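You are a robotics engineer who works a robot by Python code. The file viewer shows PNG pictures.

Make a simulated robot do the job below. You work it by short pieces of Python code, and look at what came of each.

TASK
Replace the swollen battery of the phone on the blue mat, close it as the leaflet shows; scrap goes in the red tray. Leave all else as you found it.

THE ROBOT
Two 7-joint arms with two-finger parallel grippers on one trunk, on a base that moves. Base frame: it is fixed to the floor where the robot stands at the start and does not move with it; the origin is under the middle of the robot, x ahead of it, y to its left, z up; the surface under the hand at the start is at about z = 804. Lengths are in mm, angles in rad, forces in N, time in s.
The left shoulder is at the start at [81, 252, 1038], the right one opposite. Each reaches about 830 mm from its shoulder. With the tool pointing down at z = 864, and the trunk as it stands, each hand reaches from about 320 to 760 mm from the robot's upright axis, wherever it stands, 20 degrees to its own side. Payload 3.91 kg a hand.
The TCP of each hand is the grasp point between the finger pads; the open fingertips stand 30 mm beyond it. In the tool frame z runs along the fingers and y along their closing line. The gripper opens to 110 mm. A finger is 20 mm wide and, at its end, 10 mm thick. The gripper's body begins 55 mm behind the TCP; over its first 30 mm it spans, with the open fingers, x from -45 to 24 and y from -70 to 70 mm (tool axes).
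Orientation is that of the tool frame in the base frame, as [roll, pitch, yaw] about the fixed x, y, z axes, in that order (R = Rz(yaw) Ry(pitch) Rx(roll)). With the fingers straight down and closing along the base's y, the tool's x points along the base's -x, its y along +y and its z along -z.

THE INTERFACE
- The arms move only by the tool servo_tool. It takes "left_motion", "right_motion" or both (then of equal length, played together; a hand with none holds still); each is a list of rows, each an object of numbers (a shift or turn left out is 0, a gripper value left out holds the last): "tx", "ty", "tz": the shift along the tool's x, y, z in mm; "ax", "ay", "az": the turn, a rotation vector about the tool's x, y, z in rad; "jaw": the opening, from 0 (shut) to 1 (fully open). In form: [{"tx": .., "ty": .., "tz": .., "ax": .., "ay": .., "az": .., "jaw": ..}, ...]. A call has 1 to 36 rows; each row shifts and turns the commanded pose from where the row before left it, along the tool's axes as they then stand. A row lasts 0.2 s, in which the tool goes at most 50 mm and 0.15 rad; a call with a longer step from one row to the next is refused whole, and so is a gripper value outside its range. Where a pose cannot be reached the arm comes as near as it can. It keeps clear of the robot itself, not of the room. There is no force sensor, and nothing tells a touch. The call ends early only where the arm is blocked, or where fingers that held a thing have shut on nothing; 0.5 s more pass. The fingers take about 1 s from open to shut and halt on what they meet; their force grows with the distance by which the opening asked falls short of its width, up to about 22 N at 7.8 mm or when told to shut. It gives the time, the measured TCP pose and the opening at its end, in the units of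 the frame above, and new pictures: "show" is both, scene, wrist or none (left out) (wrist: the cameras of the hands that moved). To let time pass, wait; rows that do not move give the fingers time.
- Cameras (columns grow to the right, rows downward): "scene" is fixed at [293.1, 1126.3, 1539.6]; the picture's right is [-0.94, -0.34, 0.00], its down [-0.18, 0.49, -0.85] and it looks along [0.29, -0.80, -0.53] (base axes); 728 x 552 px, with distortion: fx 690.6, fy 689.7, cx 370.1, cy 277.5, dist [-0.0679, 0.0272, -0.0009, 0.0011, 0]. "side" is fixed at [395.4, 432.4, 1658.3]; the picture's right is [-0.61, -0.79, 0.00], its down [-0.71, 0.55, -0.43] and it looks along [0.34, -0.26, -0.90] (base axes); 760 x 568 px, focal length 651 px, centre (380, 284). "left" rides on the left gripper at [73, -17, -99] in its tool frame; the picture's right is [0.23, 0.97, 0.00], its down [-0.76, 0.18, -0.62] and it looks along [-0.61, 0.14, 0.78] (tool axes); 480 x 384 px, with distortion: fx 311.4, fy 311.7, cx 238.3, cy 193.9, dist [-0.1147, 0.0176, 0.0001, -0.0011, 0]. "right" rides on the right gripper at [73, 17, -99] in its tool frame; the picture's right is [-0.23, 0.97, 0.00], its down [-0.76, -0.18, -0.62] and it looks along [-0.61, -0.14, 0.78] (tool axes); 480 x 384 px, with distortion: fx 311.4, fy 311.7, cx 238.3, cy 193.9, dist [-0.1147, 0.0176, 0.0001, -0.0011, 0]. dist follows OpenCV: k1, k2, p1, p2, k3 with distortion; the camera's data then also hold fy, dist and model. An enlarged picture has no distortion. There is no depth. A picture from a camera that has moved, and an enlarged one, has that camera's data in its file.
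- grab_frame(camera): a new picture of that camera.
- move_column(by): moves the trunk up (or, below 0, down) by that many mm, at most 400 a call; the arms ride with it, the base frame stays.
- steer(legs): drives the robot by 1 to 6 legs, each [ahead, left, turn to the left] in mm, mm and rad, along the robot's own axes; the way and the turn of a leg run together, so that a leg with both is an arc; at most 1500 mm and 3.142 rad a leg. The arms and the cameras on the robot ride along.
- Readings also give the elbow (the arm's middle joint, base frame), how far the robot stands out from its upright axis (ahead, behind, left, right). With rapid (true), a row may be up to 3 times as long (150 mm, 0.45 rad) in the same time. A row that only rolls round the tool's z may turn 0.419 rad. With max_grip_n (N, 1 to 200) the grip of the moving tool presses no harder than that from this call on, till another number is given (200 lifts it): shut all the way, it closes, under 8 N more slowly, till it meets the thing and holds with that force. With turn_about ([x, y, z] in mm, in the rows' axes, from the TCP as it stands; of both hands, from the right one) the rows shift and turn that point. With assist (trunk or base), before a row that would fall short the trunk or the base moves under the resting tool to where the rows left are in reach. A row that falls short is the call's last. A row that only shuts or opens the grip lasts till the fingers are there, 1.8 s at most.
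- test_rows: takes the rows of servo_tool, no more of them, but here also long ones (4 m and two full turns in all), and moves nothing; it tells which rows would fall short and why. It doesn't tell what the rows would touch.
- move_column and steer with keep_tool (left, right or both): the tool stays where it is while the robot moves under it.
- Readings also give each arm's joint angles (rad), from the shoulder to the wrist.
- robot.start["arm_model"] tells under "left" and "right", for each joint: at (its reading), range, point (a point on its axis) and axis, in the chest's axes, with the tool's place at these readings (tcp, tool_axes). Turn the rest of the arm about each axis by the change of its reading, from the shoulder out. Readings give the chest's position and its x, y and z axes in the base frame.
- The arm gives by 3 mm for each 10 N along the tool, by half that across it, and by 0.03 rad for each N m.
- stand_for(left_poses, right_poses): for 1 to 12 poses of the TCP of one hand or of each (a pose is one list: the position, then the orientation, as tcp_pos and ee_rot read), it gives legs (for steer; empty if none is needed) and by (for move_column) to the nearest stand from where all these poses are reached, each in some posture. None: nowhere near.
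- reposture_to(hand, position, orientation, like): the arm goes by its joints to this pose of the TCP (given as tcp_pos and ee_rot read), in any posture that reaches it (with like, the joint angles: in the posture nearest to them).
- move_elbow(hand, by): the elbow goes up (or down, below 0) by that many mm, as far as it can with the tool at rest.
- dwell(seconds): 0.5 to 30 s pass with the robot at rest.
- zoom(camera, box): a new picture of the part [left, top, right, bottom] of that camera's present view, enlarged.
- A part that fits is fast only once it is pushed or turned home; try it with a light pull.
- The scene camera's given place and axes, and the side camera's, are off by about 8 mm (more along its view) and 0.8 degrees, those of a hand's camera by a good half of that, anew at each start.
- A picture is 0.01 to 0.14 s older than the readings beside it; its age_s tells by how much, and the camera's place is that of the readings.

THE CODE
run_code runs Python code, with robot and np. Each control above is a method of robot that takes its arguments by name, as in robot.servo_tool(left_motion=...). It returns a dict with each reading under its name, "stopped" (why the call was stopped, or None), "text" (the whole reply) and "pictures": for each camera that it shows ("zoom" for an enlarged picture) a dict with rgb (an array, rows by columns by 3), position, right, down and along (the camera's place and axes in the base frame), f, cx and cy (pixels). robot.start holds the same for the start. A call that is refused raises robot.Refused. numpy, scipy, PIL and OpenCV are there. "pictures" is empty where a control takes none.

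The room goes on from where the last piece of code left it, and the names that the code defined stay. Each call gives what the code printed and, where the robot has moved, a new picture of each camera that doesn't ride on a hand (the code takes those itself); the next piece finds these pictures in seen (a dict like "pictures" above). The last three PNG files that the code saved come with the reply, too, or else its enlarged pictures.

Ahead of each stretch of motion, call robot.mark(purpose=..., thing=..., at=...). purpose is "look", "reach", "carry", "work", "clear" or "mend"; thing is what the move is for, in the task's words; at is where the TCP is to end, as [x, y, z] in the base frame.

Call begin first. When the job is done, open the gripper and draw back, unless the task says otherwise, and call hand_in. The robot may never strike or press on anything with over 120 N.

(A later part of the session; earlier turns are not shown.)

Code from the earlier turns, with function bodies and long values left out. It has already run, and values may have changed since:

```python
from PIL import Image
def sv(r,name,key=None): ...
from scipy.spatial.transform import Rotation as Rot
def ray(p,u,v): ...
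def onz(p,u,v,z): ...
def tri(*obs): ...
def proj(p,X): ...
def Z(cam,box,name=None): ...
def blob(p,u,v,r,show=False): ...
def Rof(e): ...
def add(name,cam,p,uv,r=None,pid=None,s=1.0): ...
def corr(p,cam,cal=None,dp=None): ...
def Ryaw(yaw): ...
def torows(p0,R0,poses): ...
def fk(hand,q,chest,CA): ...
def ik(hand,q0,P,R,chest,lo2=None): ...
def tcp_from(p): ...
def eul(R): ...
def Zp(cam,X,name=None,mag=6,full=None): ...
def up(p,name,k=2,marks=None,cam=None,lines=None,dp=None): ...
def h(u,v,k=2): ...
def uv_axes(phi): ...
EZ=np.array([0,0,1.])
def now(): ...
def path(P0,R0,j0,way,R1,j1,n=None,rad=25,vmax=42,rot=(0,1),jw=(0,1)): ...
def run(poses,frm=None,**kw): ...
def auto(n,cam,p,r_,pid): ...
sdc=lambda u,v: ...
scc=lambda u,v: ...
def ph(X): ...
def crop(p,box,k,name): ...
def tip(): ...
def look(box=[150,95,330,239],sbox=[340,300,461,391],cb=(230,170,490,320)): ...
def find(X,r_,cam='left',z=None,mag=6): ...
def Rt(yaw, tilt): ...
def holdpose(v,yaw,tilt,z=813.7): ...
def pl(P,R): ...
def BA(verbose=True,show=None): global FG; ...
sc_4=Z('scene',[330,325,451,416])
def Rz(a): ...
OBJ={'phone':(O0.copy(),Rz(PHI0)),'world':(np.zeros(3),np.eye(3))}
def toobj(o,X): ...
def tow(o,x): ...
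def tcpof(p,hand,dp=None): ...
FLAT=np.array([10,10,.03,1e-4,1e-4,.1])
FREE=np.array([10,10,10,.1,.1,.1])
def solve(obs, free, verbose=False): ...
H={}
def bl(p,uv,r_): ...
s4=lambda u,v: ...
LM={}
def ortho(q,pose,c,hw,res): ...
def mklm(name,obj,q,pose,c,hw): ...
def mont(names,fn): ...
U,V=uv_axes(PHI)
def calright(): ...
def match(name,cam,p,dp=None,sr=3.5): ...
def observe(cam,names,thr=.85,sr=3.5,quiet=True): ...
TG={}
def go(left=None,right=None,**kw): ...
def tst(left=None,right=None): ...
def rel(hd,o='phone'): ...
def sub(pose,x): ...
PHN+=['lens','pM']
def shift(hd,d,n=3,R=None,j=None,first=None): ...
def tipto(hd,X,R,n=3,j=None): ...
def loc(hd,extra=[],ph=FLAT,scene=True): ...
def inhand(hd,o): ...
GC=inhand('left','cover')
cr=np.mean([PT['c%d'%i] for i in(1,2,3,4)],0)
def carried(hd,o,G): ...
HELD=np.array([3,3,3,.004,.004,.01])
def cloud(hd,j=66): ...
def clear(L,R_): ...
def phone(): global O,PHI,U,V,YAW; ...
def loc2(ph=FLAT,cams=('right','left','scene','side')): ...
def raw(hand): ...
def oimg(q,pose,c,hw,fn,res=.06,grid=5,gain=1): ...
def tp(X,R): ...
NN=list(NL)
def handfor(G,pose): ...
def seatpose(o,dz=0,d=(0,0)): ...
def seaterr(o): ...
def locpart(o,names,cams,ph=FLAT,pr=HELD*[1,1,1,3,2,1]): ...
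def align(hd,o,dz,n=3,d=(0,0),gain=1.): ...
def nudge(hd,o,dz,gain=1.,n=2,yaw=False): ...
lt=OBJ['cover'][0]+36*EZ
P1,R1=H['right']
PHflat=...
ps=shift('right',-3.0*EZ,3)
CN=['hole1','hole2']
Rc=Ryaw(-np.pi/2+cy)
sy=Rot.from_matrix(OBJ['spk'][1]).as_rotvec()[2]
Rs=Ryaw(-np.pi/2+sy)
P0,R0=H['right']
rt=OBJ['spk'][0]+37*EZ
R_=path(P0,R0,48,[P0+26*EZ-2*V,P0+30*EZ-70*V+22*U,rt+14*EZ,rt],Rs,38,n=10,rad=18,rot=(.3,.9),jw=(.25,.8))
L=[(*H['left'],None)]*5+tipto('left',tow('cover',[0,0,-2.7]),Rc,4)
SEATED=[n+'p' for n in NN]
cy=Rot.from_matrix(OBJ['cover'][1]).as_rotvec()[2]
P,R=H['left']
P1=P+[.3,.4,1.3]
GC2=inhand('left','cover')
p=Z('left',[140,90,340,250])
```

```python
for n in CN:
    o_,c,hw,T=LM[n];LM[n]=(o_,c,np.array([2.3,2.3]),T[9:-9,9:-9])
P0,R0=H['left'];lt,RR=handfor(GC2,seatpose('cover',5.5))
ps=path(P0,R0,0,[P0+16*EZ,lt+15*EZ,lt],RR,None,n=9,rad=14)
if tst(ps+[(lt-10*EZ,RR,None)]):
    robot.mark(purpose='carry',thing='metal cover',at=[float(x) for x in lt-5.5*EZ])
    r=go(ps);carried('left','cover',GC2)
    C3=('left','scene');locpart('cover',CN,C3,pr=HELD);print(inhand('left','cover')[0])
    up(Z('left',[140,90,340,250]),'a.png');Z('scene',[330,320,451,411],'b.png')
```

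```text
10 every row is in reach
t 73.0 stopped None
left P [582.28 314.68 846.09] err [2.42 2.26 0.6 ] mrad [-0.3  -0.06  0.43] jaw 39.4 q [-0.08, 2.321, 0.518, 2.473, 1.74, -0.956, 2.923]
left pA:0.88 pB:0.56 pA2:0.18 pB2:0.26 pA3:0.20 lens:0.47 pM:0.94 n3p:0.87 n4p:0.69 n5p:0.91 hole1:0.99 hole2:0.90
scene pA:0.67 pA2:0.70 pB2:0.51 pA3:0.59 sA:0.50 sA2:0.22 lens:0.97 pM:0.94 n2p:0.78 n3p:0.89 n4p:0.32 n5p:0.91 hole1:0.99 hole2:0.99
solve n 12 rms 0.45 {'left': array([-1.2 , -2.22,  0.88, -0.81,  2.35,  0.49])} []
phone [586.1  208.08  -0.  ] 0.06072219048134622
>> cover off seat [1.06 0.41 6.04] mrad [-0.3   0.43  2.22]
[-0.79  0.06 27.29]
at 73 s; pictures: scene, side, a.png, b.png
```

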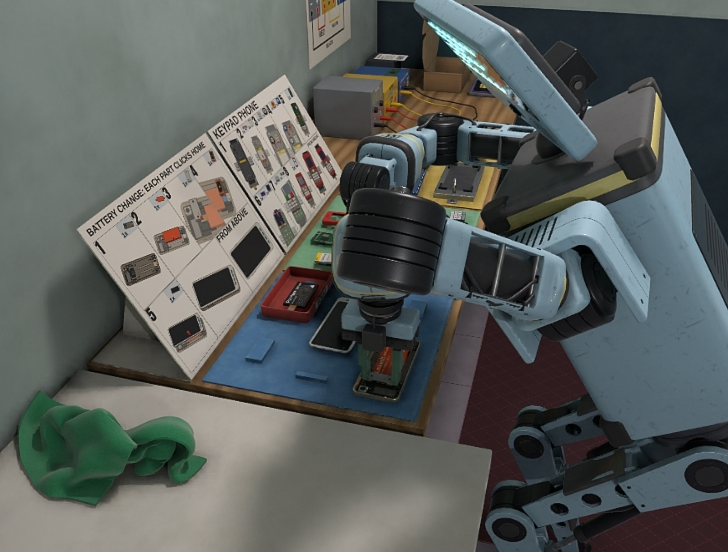

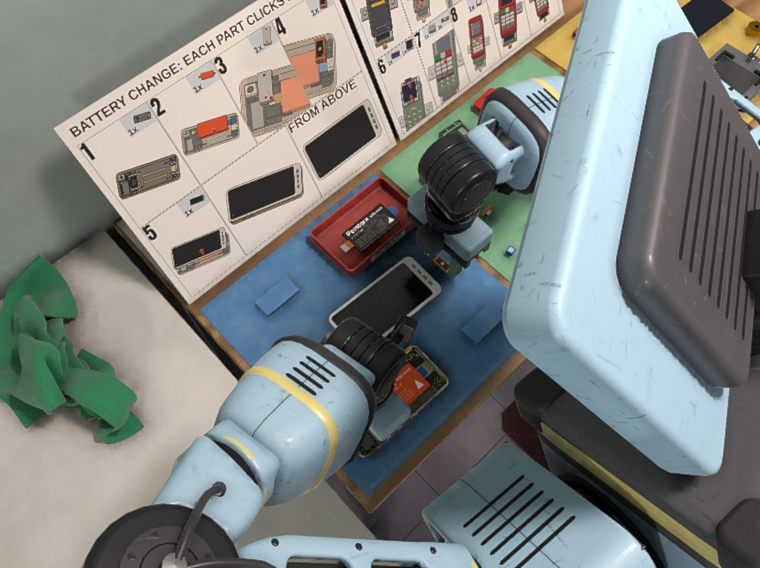

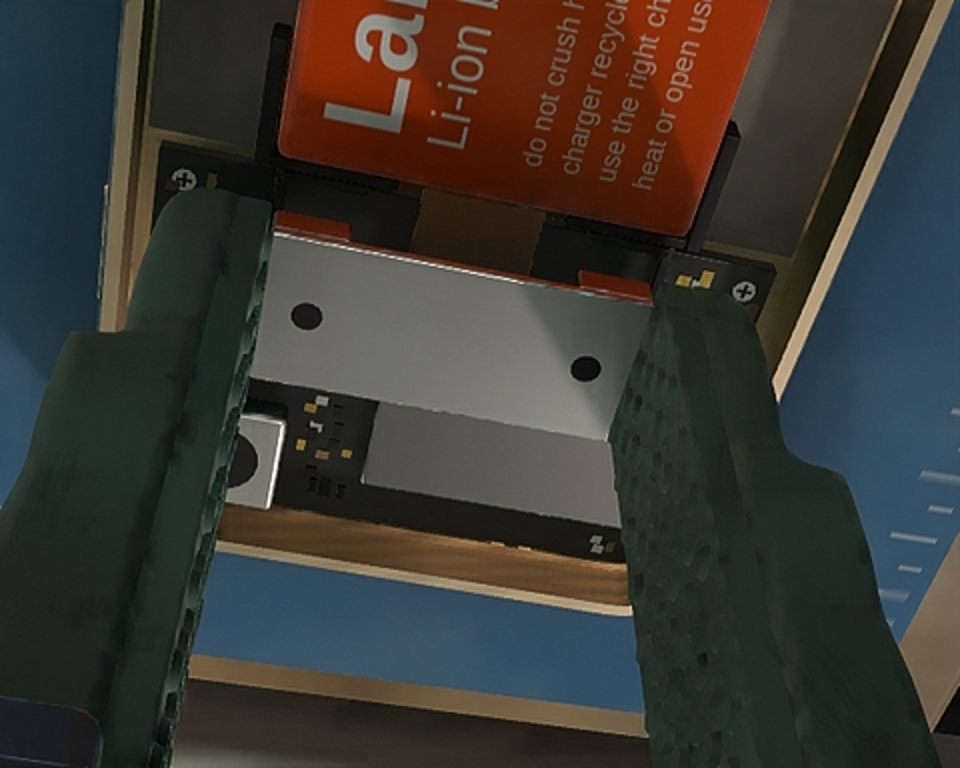

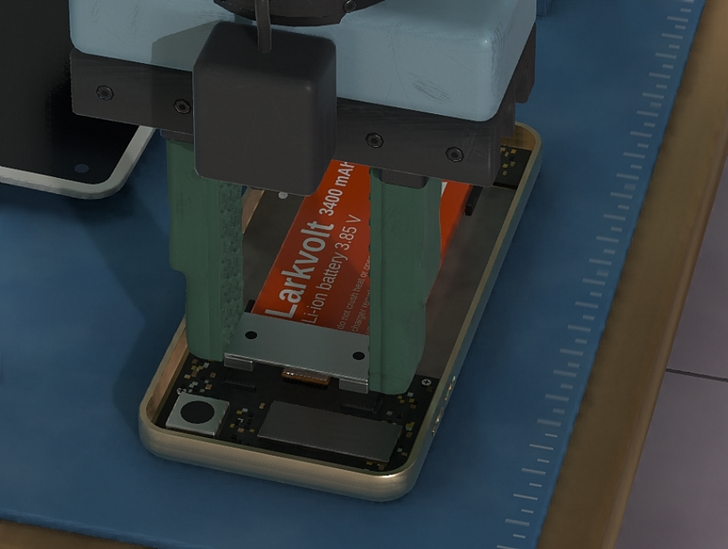

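```python
nudge('left','cover',2.6,gain=.9,n=3);locpart('cover',CN,C3,pr=HELD);up(Z('left',[140,90,340,250]),'a.png',k=1)
```

```text
>> cover off seat [1.06 0.41 6.04] mrad [-0.3   0.43  2.22]
t 73.9 stopped None
left P [580.58 312.22 842.81] err [ 0.5  -0.12 -0.1 ] mrad [ 2.15 -1.06 -0.86] jaw 39.4 q [-0.093, 2.328, 0.517, 2.475, 1.726, -0.948, 2.937]
left pA:0.37 pB:0.40 pA2:0.40 pB2:0.22 pA3:0.20 lens:0.45 pM:0.94 n3p:0.94 n4p:0.77 n5p:0.92 hole1:0.99 hole2:0.90
scene pA:0.54 pB:0.18 pA2:0.57 pB2:0.28 pA3:0.55 sA:0.50 sA2:0.27 lens:0.97 pM:0.95 n2p:0.48 n3p:0.96 n4p:0.36 n5p:0.92 hole1:0.99 hole2:0.99
solve n 11 rms 0.41 {'left': array([-0.4 , -0.71,  0.68, -0.21,  0.58,  0.06])} []
phone [586.11 208.09  -0.  ] 0.060700231448988055
>> cover off seat [ 0.37 -0.43  2.65] mrad [-0.3   0.43  1.97]
at 74 s; pictures: scene, side, a.png
```

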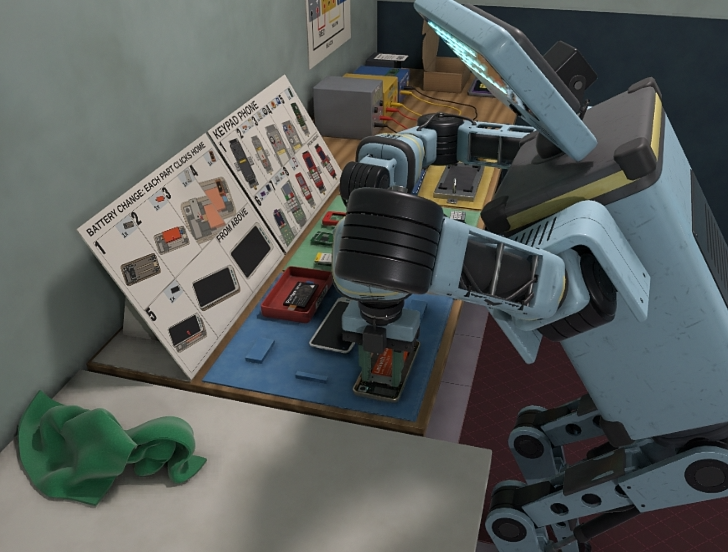

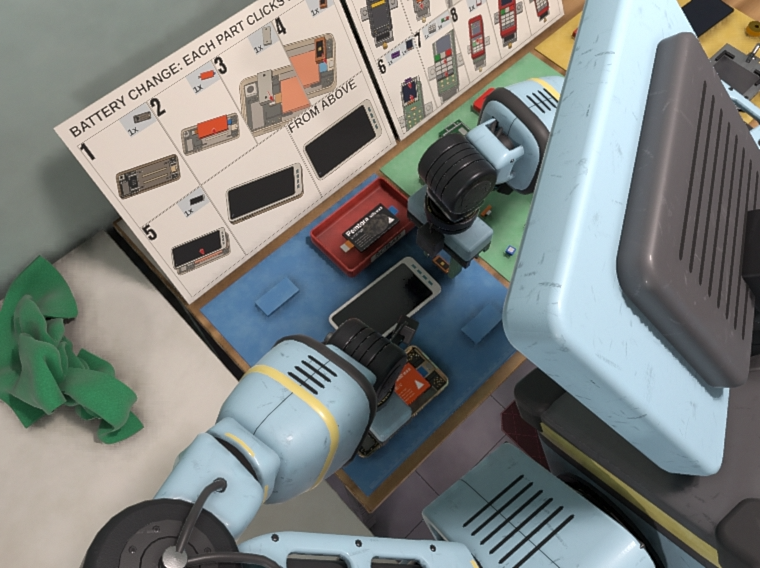

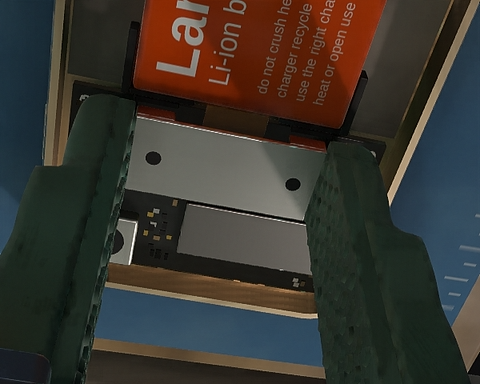

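```python
nudge('left','cover',0.2,gain=1.,n=4);e,a=locpart('cover',CN,C3,pr=HELD);up(Z('left',[140,90,340,250]),'a.png');crop(Z('scene',[330,325,451,416]),(130,250,490,490),3,'b.png')
```

```text
>> cover off seat [ 0.37 -0.43  2.65] mrad [-0.3   0.43  1.97]
t 74.8 stopped None
left P [579.94 311.67 842.17] err [ 0.02 -0.62  1.72] mrad [-1.04 -3.07  1.09] jaw 39.4 q [-0.094, 2.332, 0.515, 2.482, 1.714, -0.942, 2.948]
left pB:0.54 pA2:0.41 pB2:0.23 pA3:0.23 lens:0.43 pM:0.94 n3p:0.95 n4p:0.83 n5p:0.94 hole1:0.99 hole2:0.90
scene pA:0.36 pA2:0.55 pA3:0.47 sB2:0.02 sA:0.38 sA2:0.27 lens:0.98 pM:0.95 n2p:0.36 n3p:0.96 n4p:0.40 n5p:0.94 hole1:0.99 hole2:0.99
solve n 11 rms 0.39 {'left': array([-0.92, -0.46, -0.2 , -0.6 ,  0.95, -0.29])} []
phone [586.1 208.   -0. ] 0.060978502117133286
>> cover off seat [-0.74 -0.52  0.9 ] mrad [-0.3  -0.32  2.24]
at 75 s; pictures: scene, side, a.png, b.png
```

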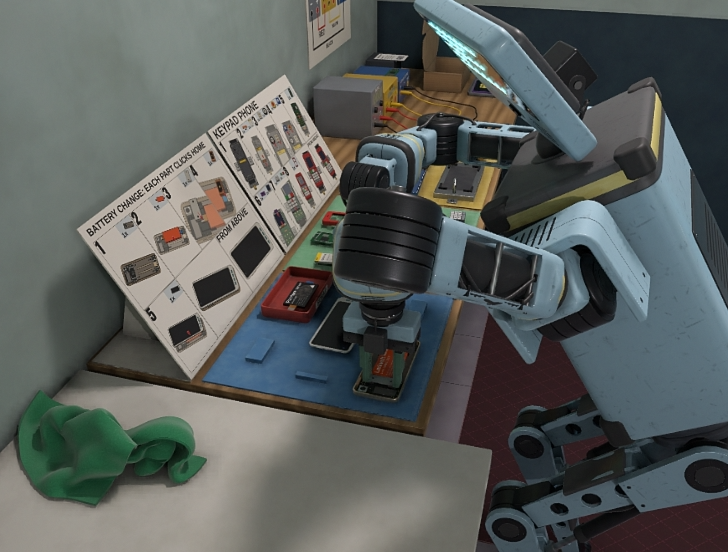

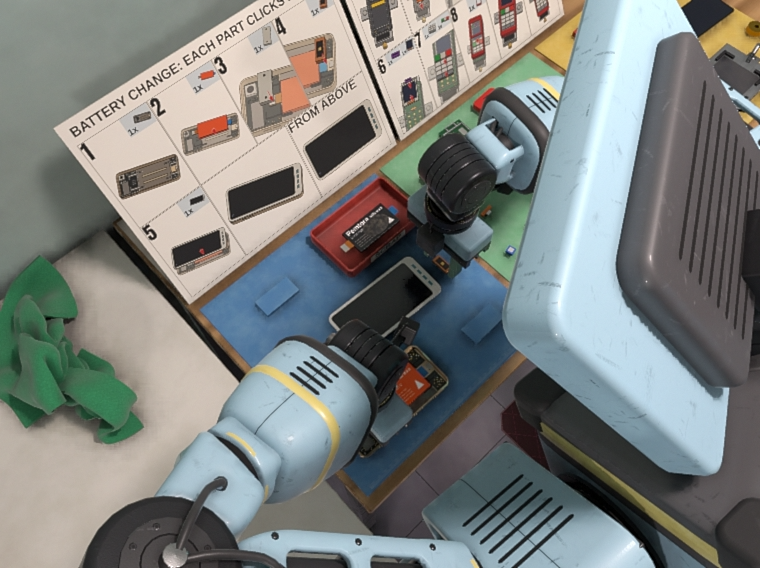

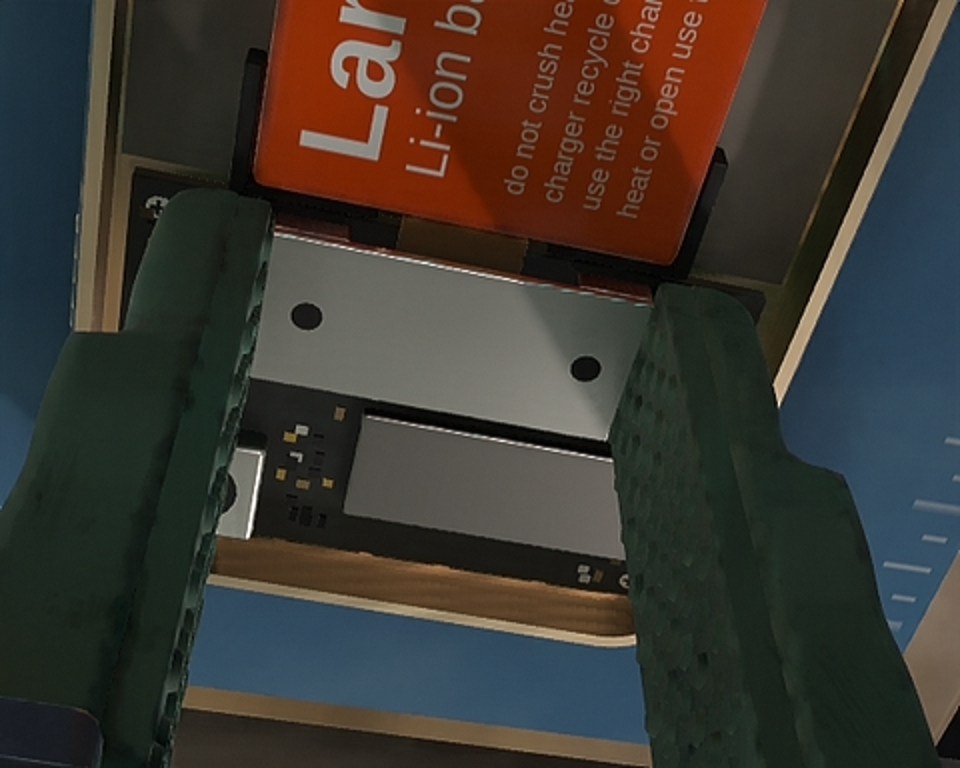

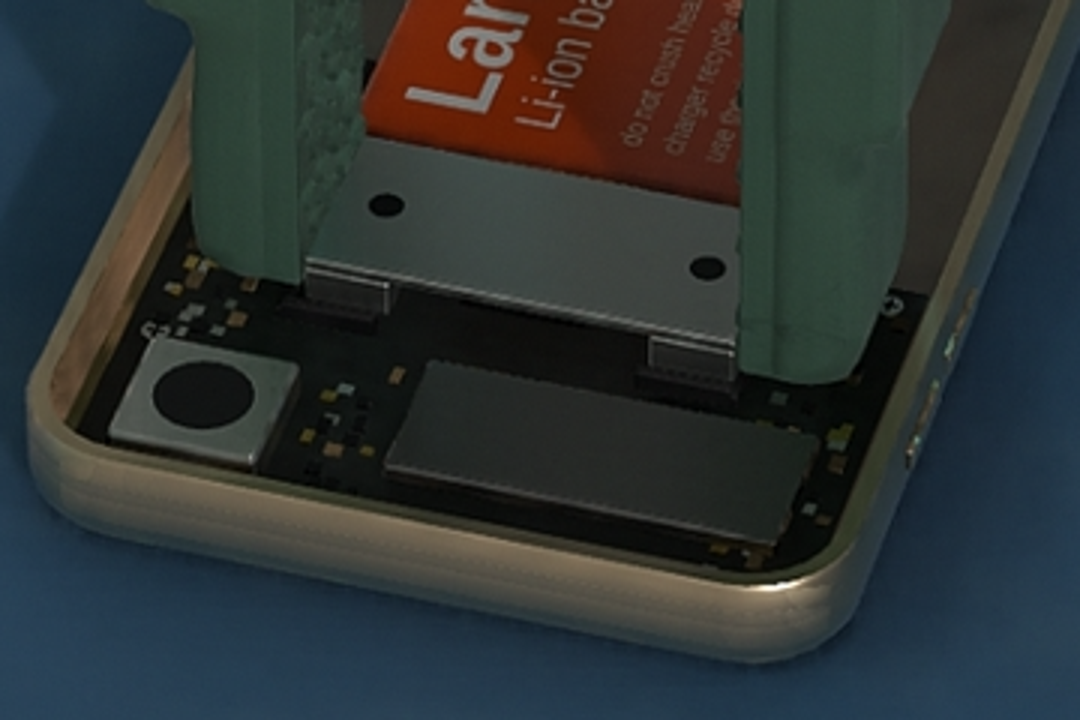

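```python
d=.65*U+.6*V
r=go(shift('left',d,3));OBJ['cover']=seatpose('cover',.5)
e,a=locpart('cover',CN,C3,pr=HELD);crop(Z('scene',[330,325,451,416]),(130,250,490,490),3,'b.png')
```

```text
t 75.9 stopped None
left P [580.35 311.92 841.98] err [ 0.59 -0.28  0.63] mrad [-1.23  1.03 -1.14] jaw 39.4 q [-0.096, 2.328, 0.513, 2.478, 1.717, -0.942, 2.941]
left pB:0.50 pA2:0.37 pA3:0.25 lens:0.41 pM:0.94 n3p:0.95 n4p:0.82 n5p:0.94 hole1:0.99 hole2:0.90
scene pA:0.38 pB:0.14 pA2:0.55 pA3:0.46 sA:0.45 sA2:0.23 lens:0.97 pM:0.93 n2p:0.36 n3p:0.96 n4p:0.39 n5p:0.94 hole1:0.99 hole2:0.99
solve n 11 rms 0.38 {'left': array([-0.9 , -0.48, -0.23, -0.6 ,  0.81,  0.  ])} []
phone [586.14 208.05  -0.  ] 0.05938539357029847
>> cover off seat [-0.58 -0.43  0.7 ] mrad [0.   0.24 2.32]
at 76 s; pictures: scene, side, b.png
```

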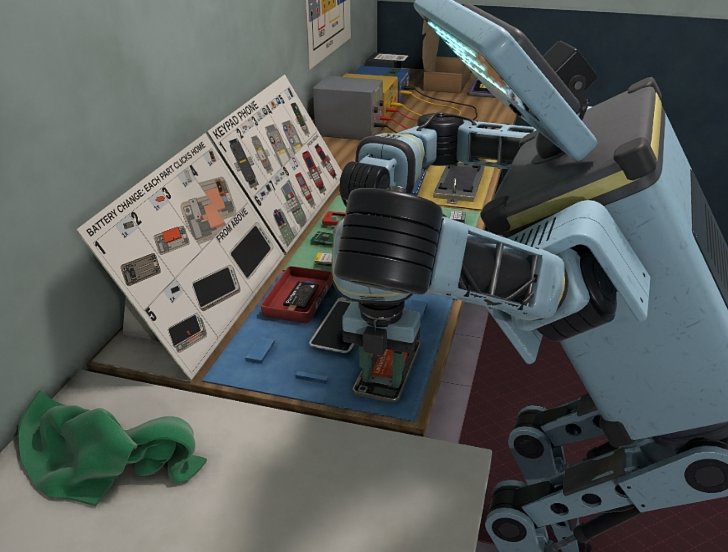

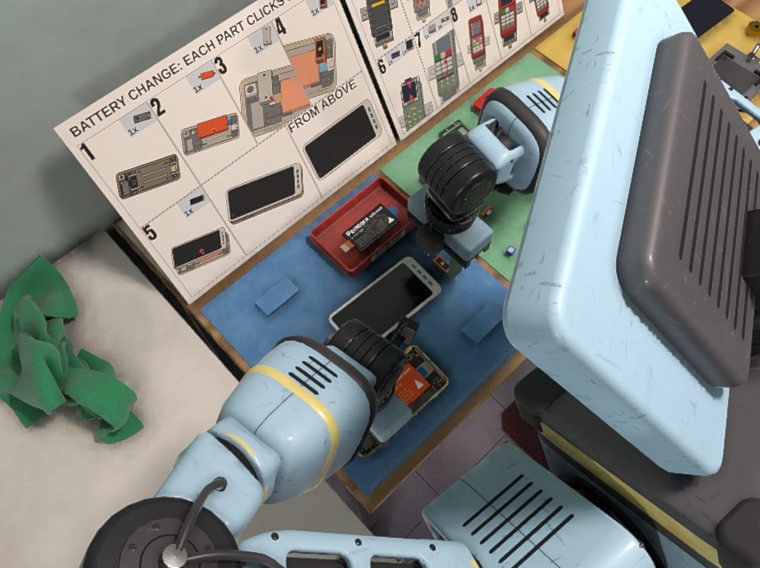

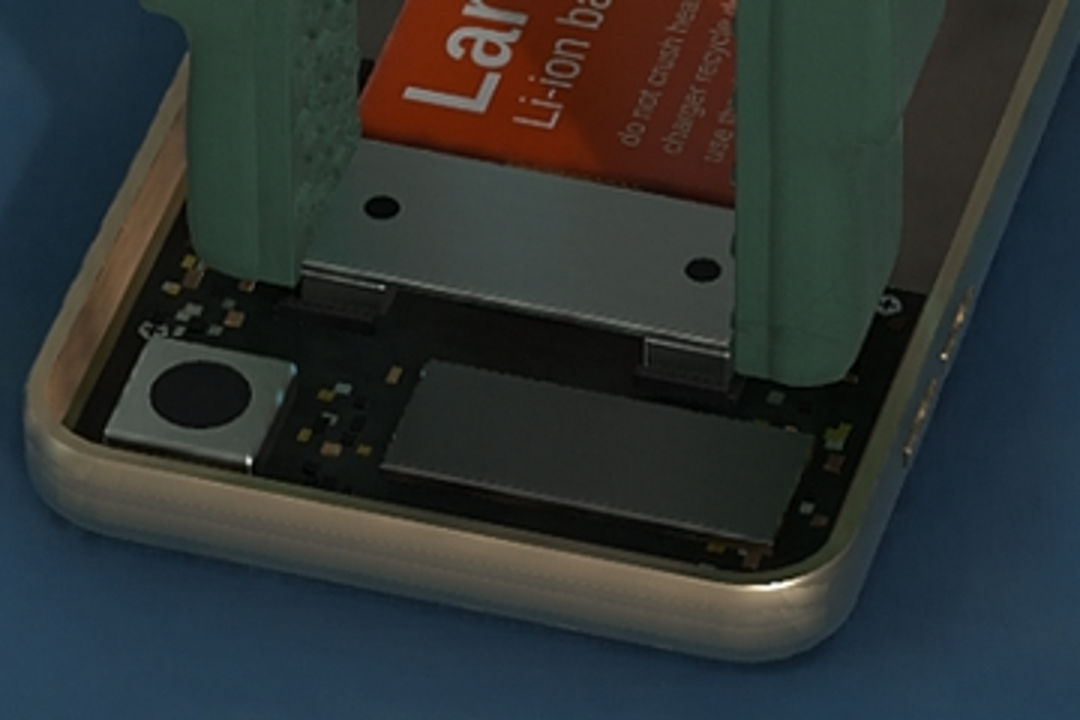

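```python
d=.25*U+.1*V+1.1*EZ
r=go(shift('left',d,2));OBJ['cover']=seatpose('cover',1)
e,a=locpart('cover',CN,C3,pr=HELD);crop(Z('scene',[330,325,451,416]),(130,250,490,490),2,'b.png')
```

```text
t 76.4 stopped None
left P [580.03 313.46 841.98] err [ 0.21  1.57 -0.24] mrad [ 3.2  -0.03  0.67] jaw 39.4 q [-0.094, 2.33, 0.513, 2.478, 1.717, -0.944, 2.943]
left pA:0.29 pB:0.50 pA2:0.39 pB2:0.24 pA3:0.26 lens:0.44 pM:0.94 n3p:0.95 n4p:0.81 n5p:0.94 hole1:0.99 hole2:0.90
scene pA:0.37 pB:0.11 pA2:0.54 pA3:0.47 sA:0.43 lens:0.97 pM:0.94 n1p:0.08 n2p:0.35 n3p:0.96 n4p:0.40 n5p:0.93 hole1:0.99 hole2:0.99
solve n 11 rms 0.39 {'left': array([-0.57, -1.89,  0.08, -1.12,  0.62, -0.11])} []
phone [586.08 208.1   -0.  ] 0.05915611765601714
>> cover off seat [-0.51 -0.41  1.06] mrad [0.   0.14 2.43]
at 76 s; pictures: scene, side, b.png
```

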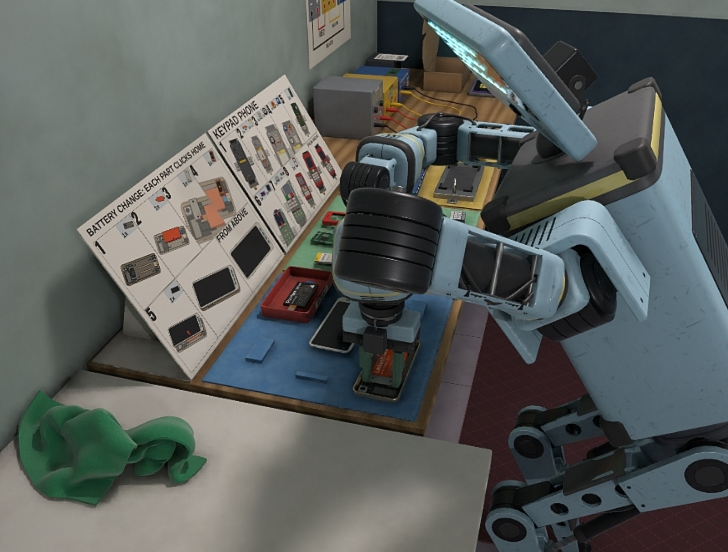

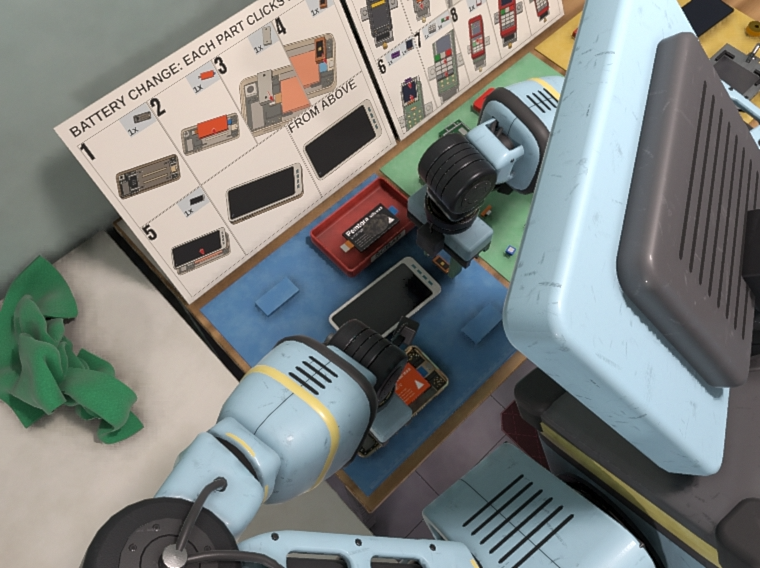

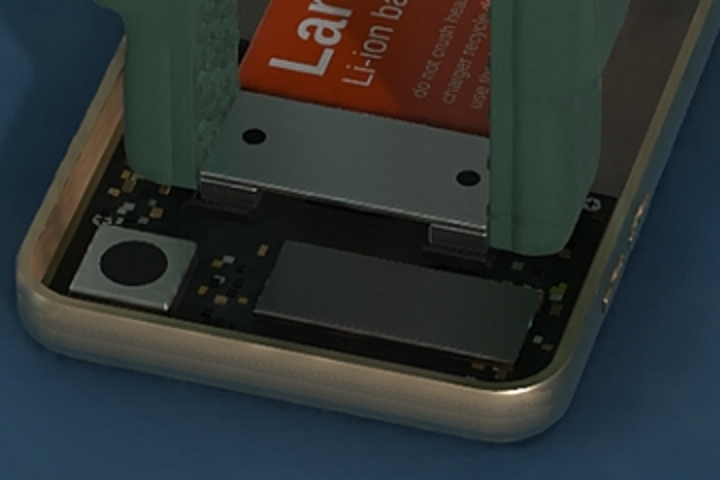

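```python
d=.55*U+.55*V+.4*EZ
r=go(shift('left',d,2));OBJ['cover']=seatpose('cover',1.3)
e,a=locpart('cover',CN,C3,pr=HELD);crop(Z('scene',[330,325,451,416]),(130,250,490,490),2,'b.png')
```

```text
t 77.1 stopped None
left P [580.56 312.96 841.93] err [0.43 0.52 0.13] mrad [ 1.9  -1.14 -0.98] jaw 39.4 q [-0.093, 2.328, 0.515, 2.475, 1.724, -0.946, 2.934]
left pA:0.37 pB:0.37 pA2:0.39 lens:0.48 pM:0.94 n3p:0.93 n4p:0.75 n5p:0.91 hole1:0.99 hole2:0.90
scene pA:0.53 pB:0.13 pA2:0.57 pA3:0.51 sB:-0.01 sA:0.52 sA2:0.22 lens:0.96 pM:0.94 n1p:0.09 n2p:0.34 n3p:0.95 n4p:0.35 n5p:0.92 hole1:0.99 hole2:0.99
solve n 11 rms 0.40 {'left': array([-0.03, -0.95,  0.87, -0.1 ,  0.12,  0.35])} []
phone [586.05 208.09  -0.  ] 0.058913038321056876
>> cover off seat [0.63 0.09 1.89] mrad [0.   0.35 3.19]
at 77 s; pictures: scene, side, b.png
```

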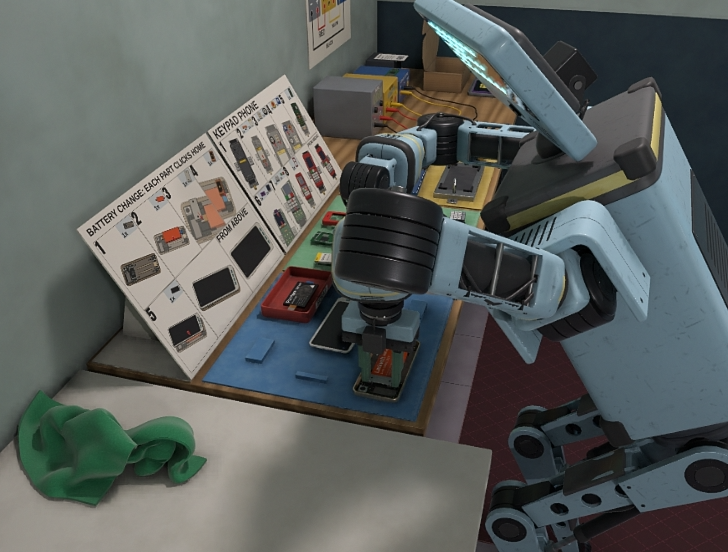

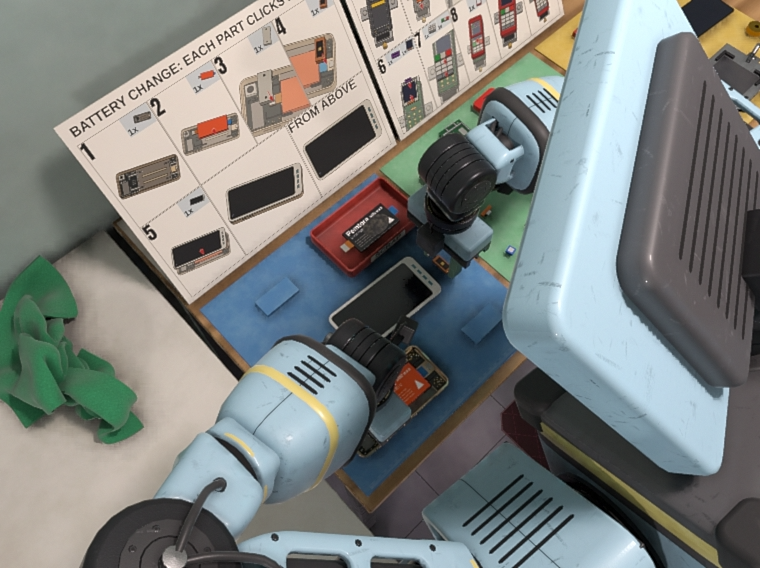

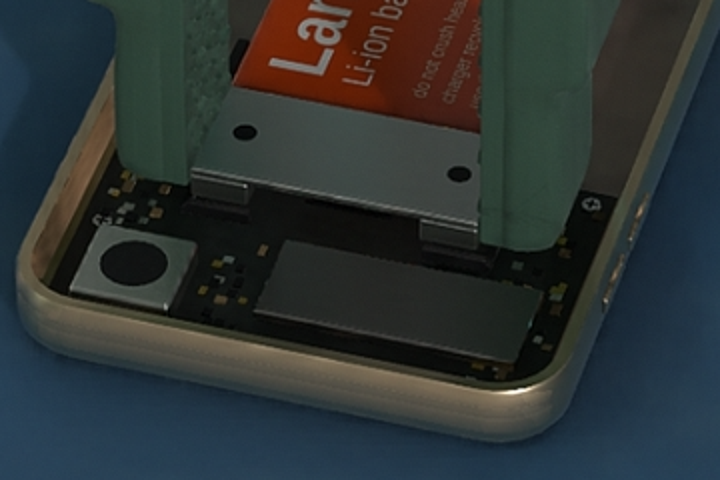

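```python
d=-.15*U+.1*V-2.2*EZ
r=go(shift('left',d,3));OBJ['cover']=seatpose('cover',.3)
e,a=locpart('cover',CN,C3,pr=HELD);crop(Z('scene',[330,325,451,416]),(130,250,490,490),2,'b.png')
```

```text
t 77.8 stopped None
left P [580.27 312.65 841.39] err [-0.26  0.17  1.39] mrad [-0.42 -0.2   2.29] jaw 39.4 q [-0.096, 2.328, 0.511, 2.475, 1.717, -0.942, 2.939]
left pA:0.35 pB:0.37 pA2:0.40 pA3:0.21 lens:0.48 pM:0.94 n3p:0.95 n4p:0.77 n5p:0.93 hole1:0.99 hole2:0.90
scene pA:0.47 pB:0.14 pA2:0.58 pB2:0.18 pA3:0.48 sB:0.13 sA:0.45 sA2:0.21 lens:0.97 pM:0.93 n1p:0.08 n2p:0.31 n3p:0.96 n4p:0.37 n5p:0.93 hole1:0.99 hole2:0.99
solve n 11 rms 0.38 {'left': array([-0.08, -0.68,  0.22, -0.59,  0.18, -1.21])} []
phone [586.16 208.07  -0.  ] 0.059129455479842136
>> cover off seat [0.33 0.07 0.65] mrad [ 0.   -0.24  3.24]
at 78 s; pictures: scene, side, b.png
```

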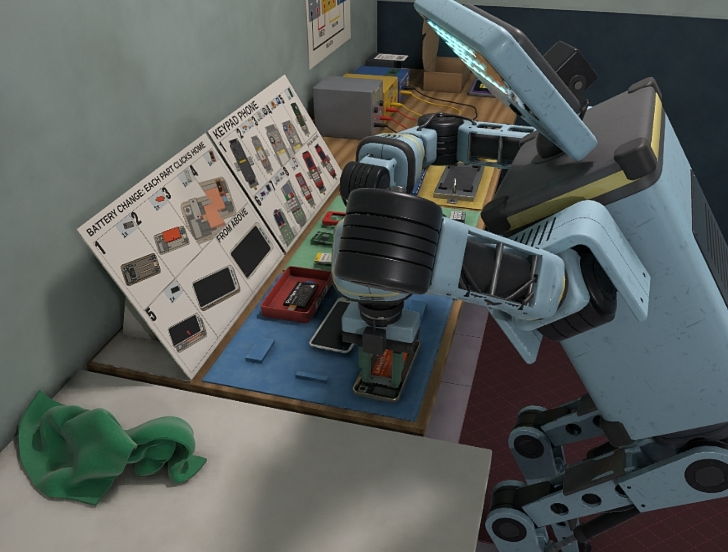

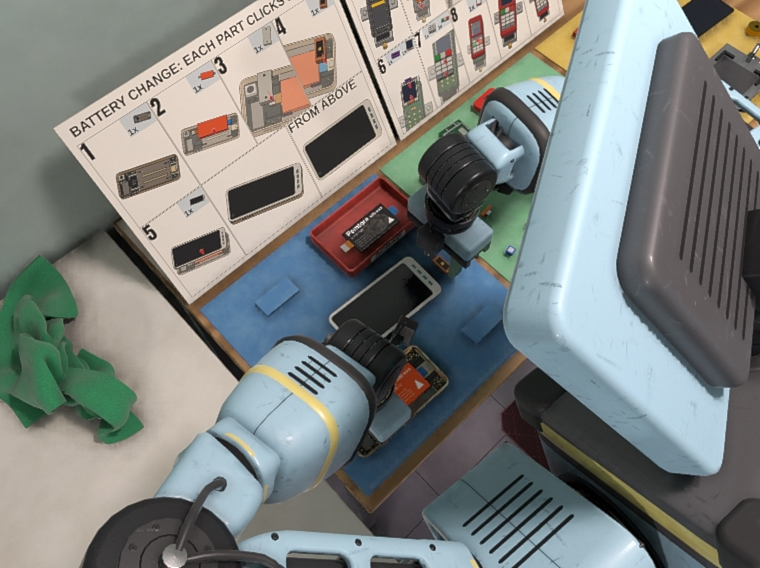

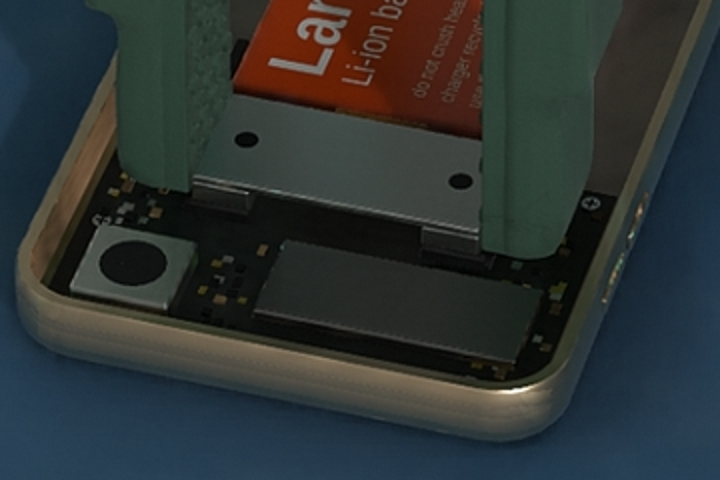

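```python
ps=shift('left',-4.6*EZ,4)
robot.mark(purpose='work',thing='metal cover (press it home)',at=[float(x) for x in H['left'][0]-.7*EZ])
r=go(ps+ps[-1:]);OBJ['cover']=seatpose('cover')
e,a=locpart('cover',CN,C3,pr=HELD);print(inhand('left','cover')[0],H['left'][0]-TG['left'][0]);crop(Z('scene',[330,325,451,416]),(130,250,490,490),2,'b.png')
```

```text
t 78.9 stopped None
left P [580.28 313.3  840.07] err [-0.18  0.96  3.7 ] mrad [-2.34 -5.16 -0.43] jaw 39.4 q [-0.096, 2.327, 0.51, 2.477, 1.71, -0.941, 2.941]
left pA:0.34 pB:0.37 pA2:0.39 pA3:0.22 lens:0.45 pM:0.93 n3p:0.93 n4p:0.75 n5p:0.92 hole1:0.99 hole2:0.90
scene pA:0.44 pB:0.15 pA2:0.58 pB2:0.25 pA3:0.48 sB:0.15 sA:0.44 sA2:0.26 lens:0.97 pM:0.93 n1p:0.07 n2p:0.27 n3p:0.95 n4p:0.37 n5p:0.93 hole1:0.99 hole2:0.99
solve n 11 rms 0.42 {'left': array([-0.16, -1.05,  1.33,  0.2 ,  0.56, -0.75])} []
phone [586.11 208.12  -0.  ] 0.058919930272148306
>> cover off seat [0.36 0.28 0.53] mrad [ 0.   -1.82  2.49]
[-0.78  0.02 27.27] [-0.14  0.35  4.46]
at 79 s; pictures: scene, side, b.png
```

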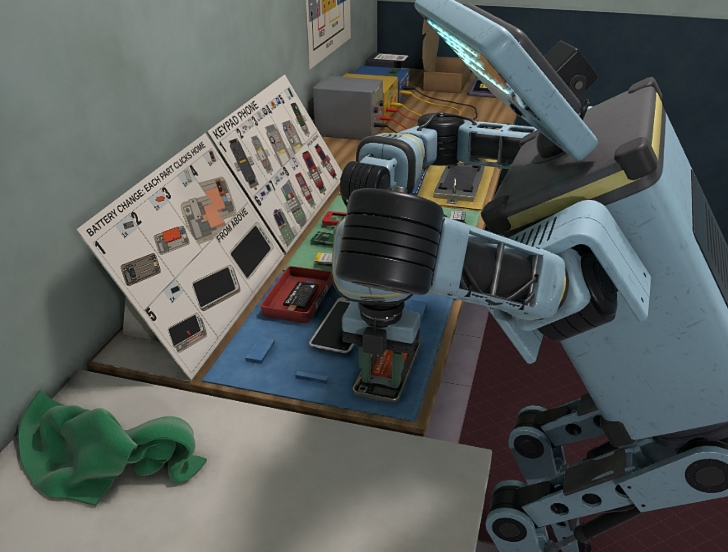

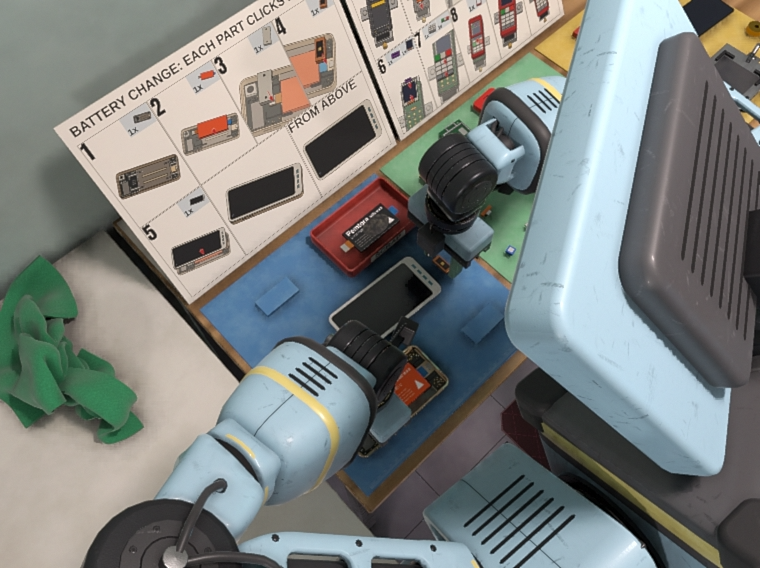

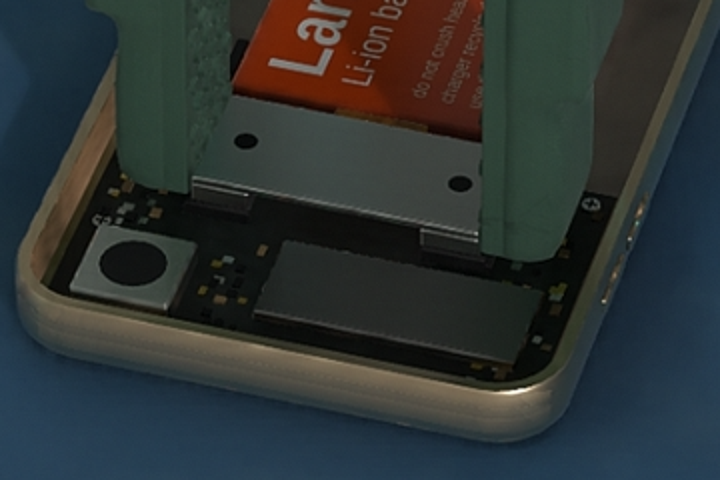

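```python
p=Z('left',[140,90,340,250]);up(p,'a.png')
s=Z('scene',[330,325,451,416])
for pic,l,h1,h2 in((sc_4,s4(208,407),s4(381,224),s4(703,287)),(s,s4(197,395),s4(368,212),s4(690,276))):
    L_=np.array(bl(pic,l,14));print(L_,np.array(bl(pic,h1,6))-L_,np.array(bl(pic,h2,6))-L_)
g=lambda a:(255*(a/255)**.55).astype(np.uint8)
A_=Image.fromarray(g(sc_4['rgb'])).crop((190,290,440,410)).resize((1000,480),Image.BICUBIC);B_=Image.fromarray(g(s['rgb'])).crop((186,286,436,406)).resize((1000,480),Image.BICUBIC)
Image.fromarray(np.vstack([np.array(A_),np.array(B_)])).save('b.png')
p2=Z('left',[180,110,300,206]);p2['rgb']=g(p2['rgb']);up(p2,'c.png')
```

```text
[199.17 385.06] [ 57.53 -60.55] [164.9  -39.94]
[196.2  381.27] [ 56.25 -61.07] [163.42 -39.78]
at 79 s; pictures: a.png, b.png, c.png
```

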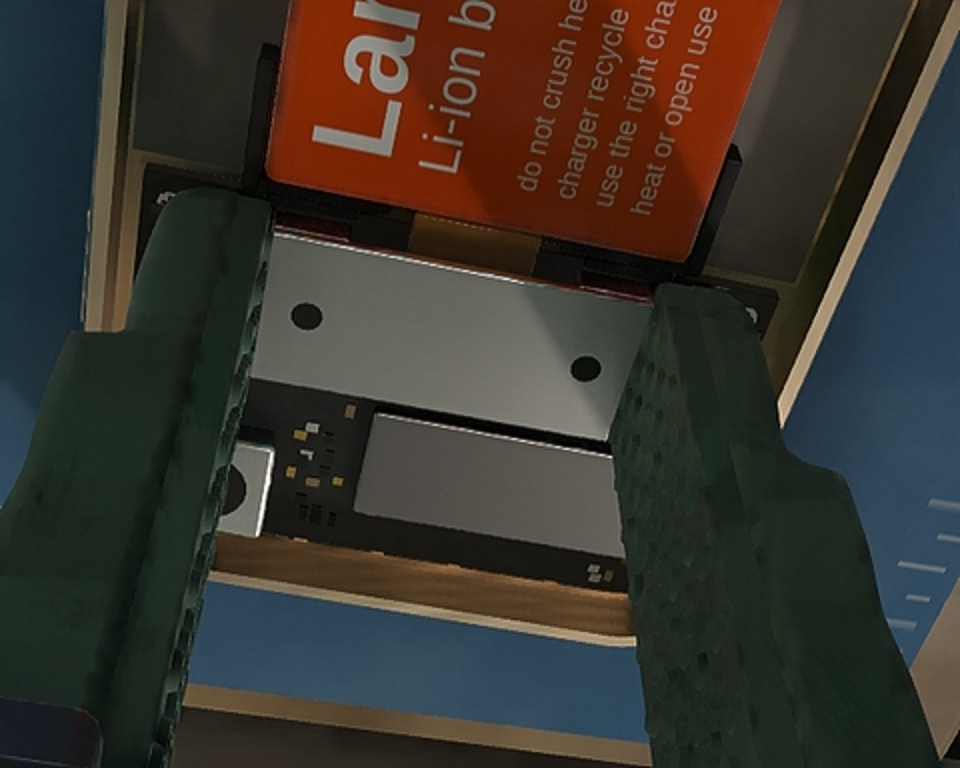

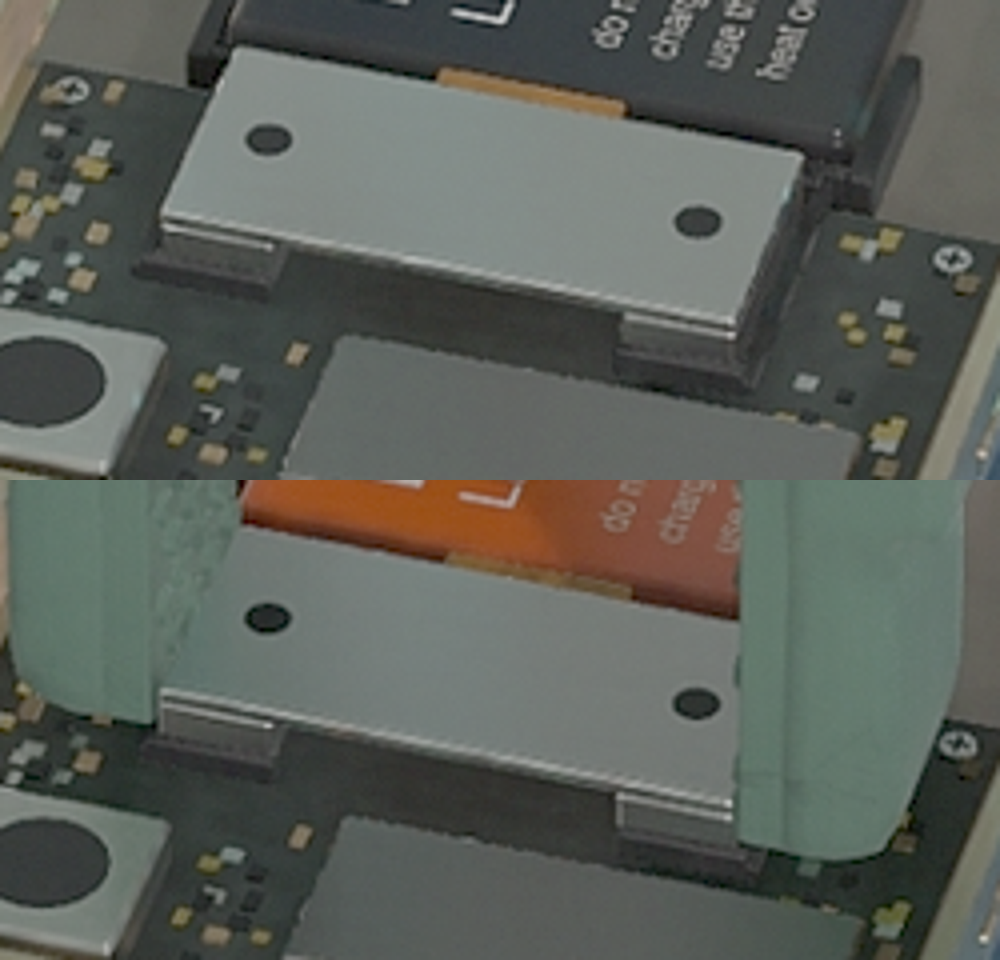

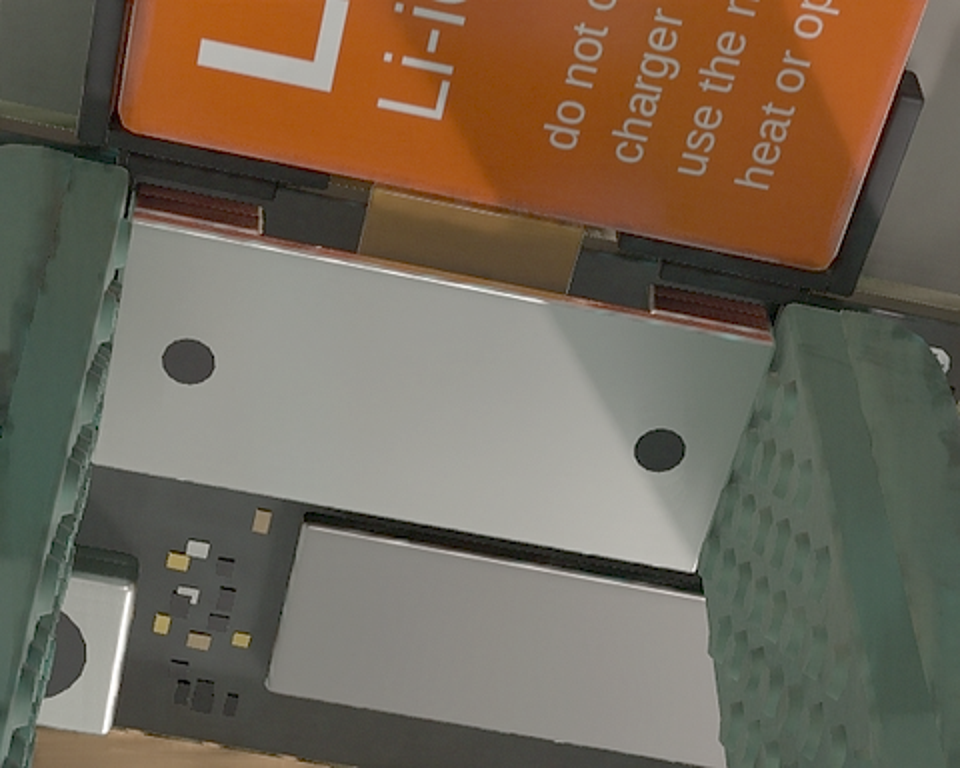

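```python
ps=shift('left',-.8*U-.5*V-.3*EZ,3)
r=go(ps);OBJ['cover']=seatpose('cover')
e,a=locpart('cover',CN,C3,pr=HELD);print(inhand('left','cover')[0]);crop(Z('scene',[330,325,451,416]),(130,250,490,490),2,'b.png')
```

```text
t 79.7 stopped None
left P [580.31 313.83 840.16] err [ 0.75  1.69 -0.38] mrad [2.1  0.39 0.53] jaw 39.4 q [-0.096, 2.33, 0.511, 2.477, 1.71, -0.941, 2.944]
left pA:0.38 pB:0.39 pA3:0.24 lens:0.47 pM:0.94 n3p:0.94 n4p:0.75 n5p:0.92 hole1:0.99 hole2:0.90
scene pA:0.45 pA2:0.58 pB2:0.19 pA3:0.48 sB:0.13 sA:0.44 sA2:0.24 lens:0.97 pM:0.94 n1p:0.08 n2p:0.28 n3p:0.95 n4p:0.37 n5p:0.93 hole1:0.99 hole2:0.99
solve n 11 rms 0.42 {'left': array([-0.15, -1.61,  1.26, -0.13,  0.53, -0.7 ])} []
phone [586.11 208.12  -0.  ] 0.05888346854762653
>> cover off seat [0.37 0.26 0.52] mrad [ 0.   -1.67  2.07]
[-0.76  0.01 27.27]
at 80 s; pictures: scene, side, b.png
```

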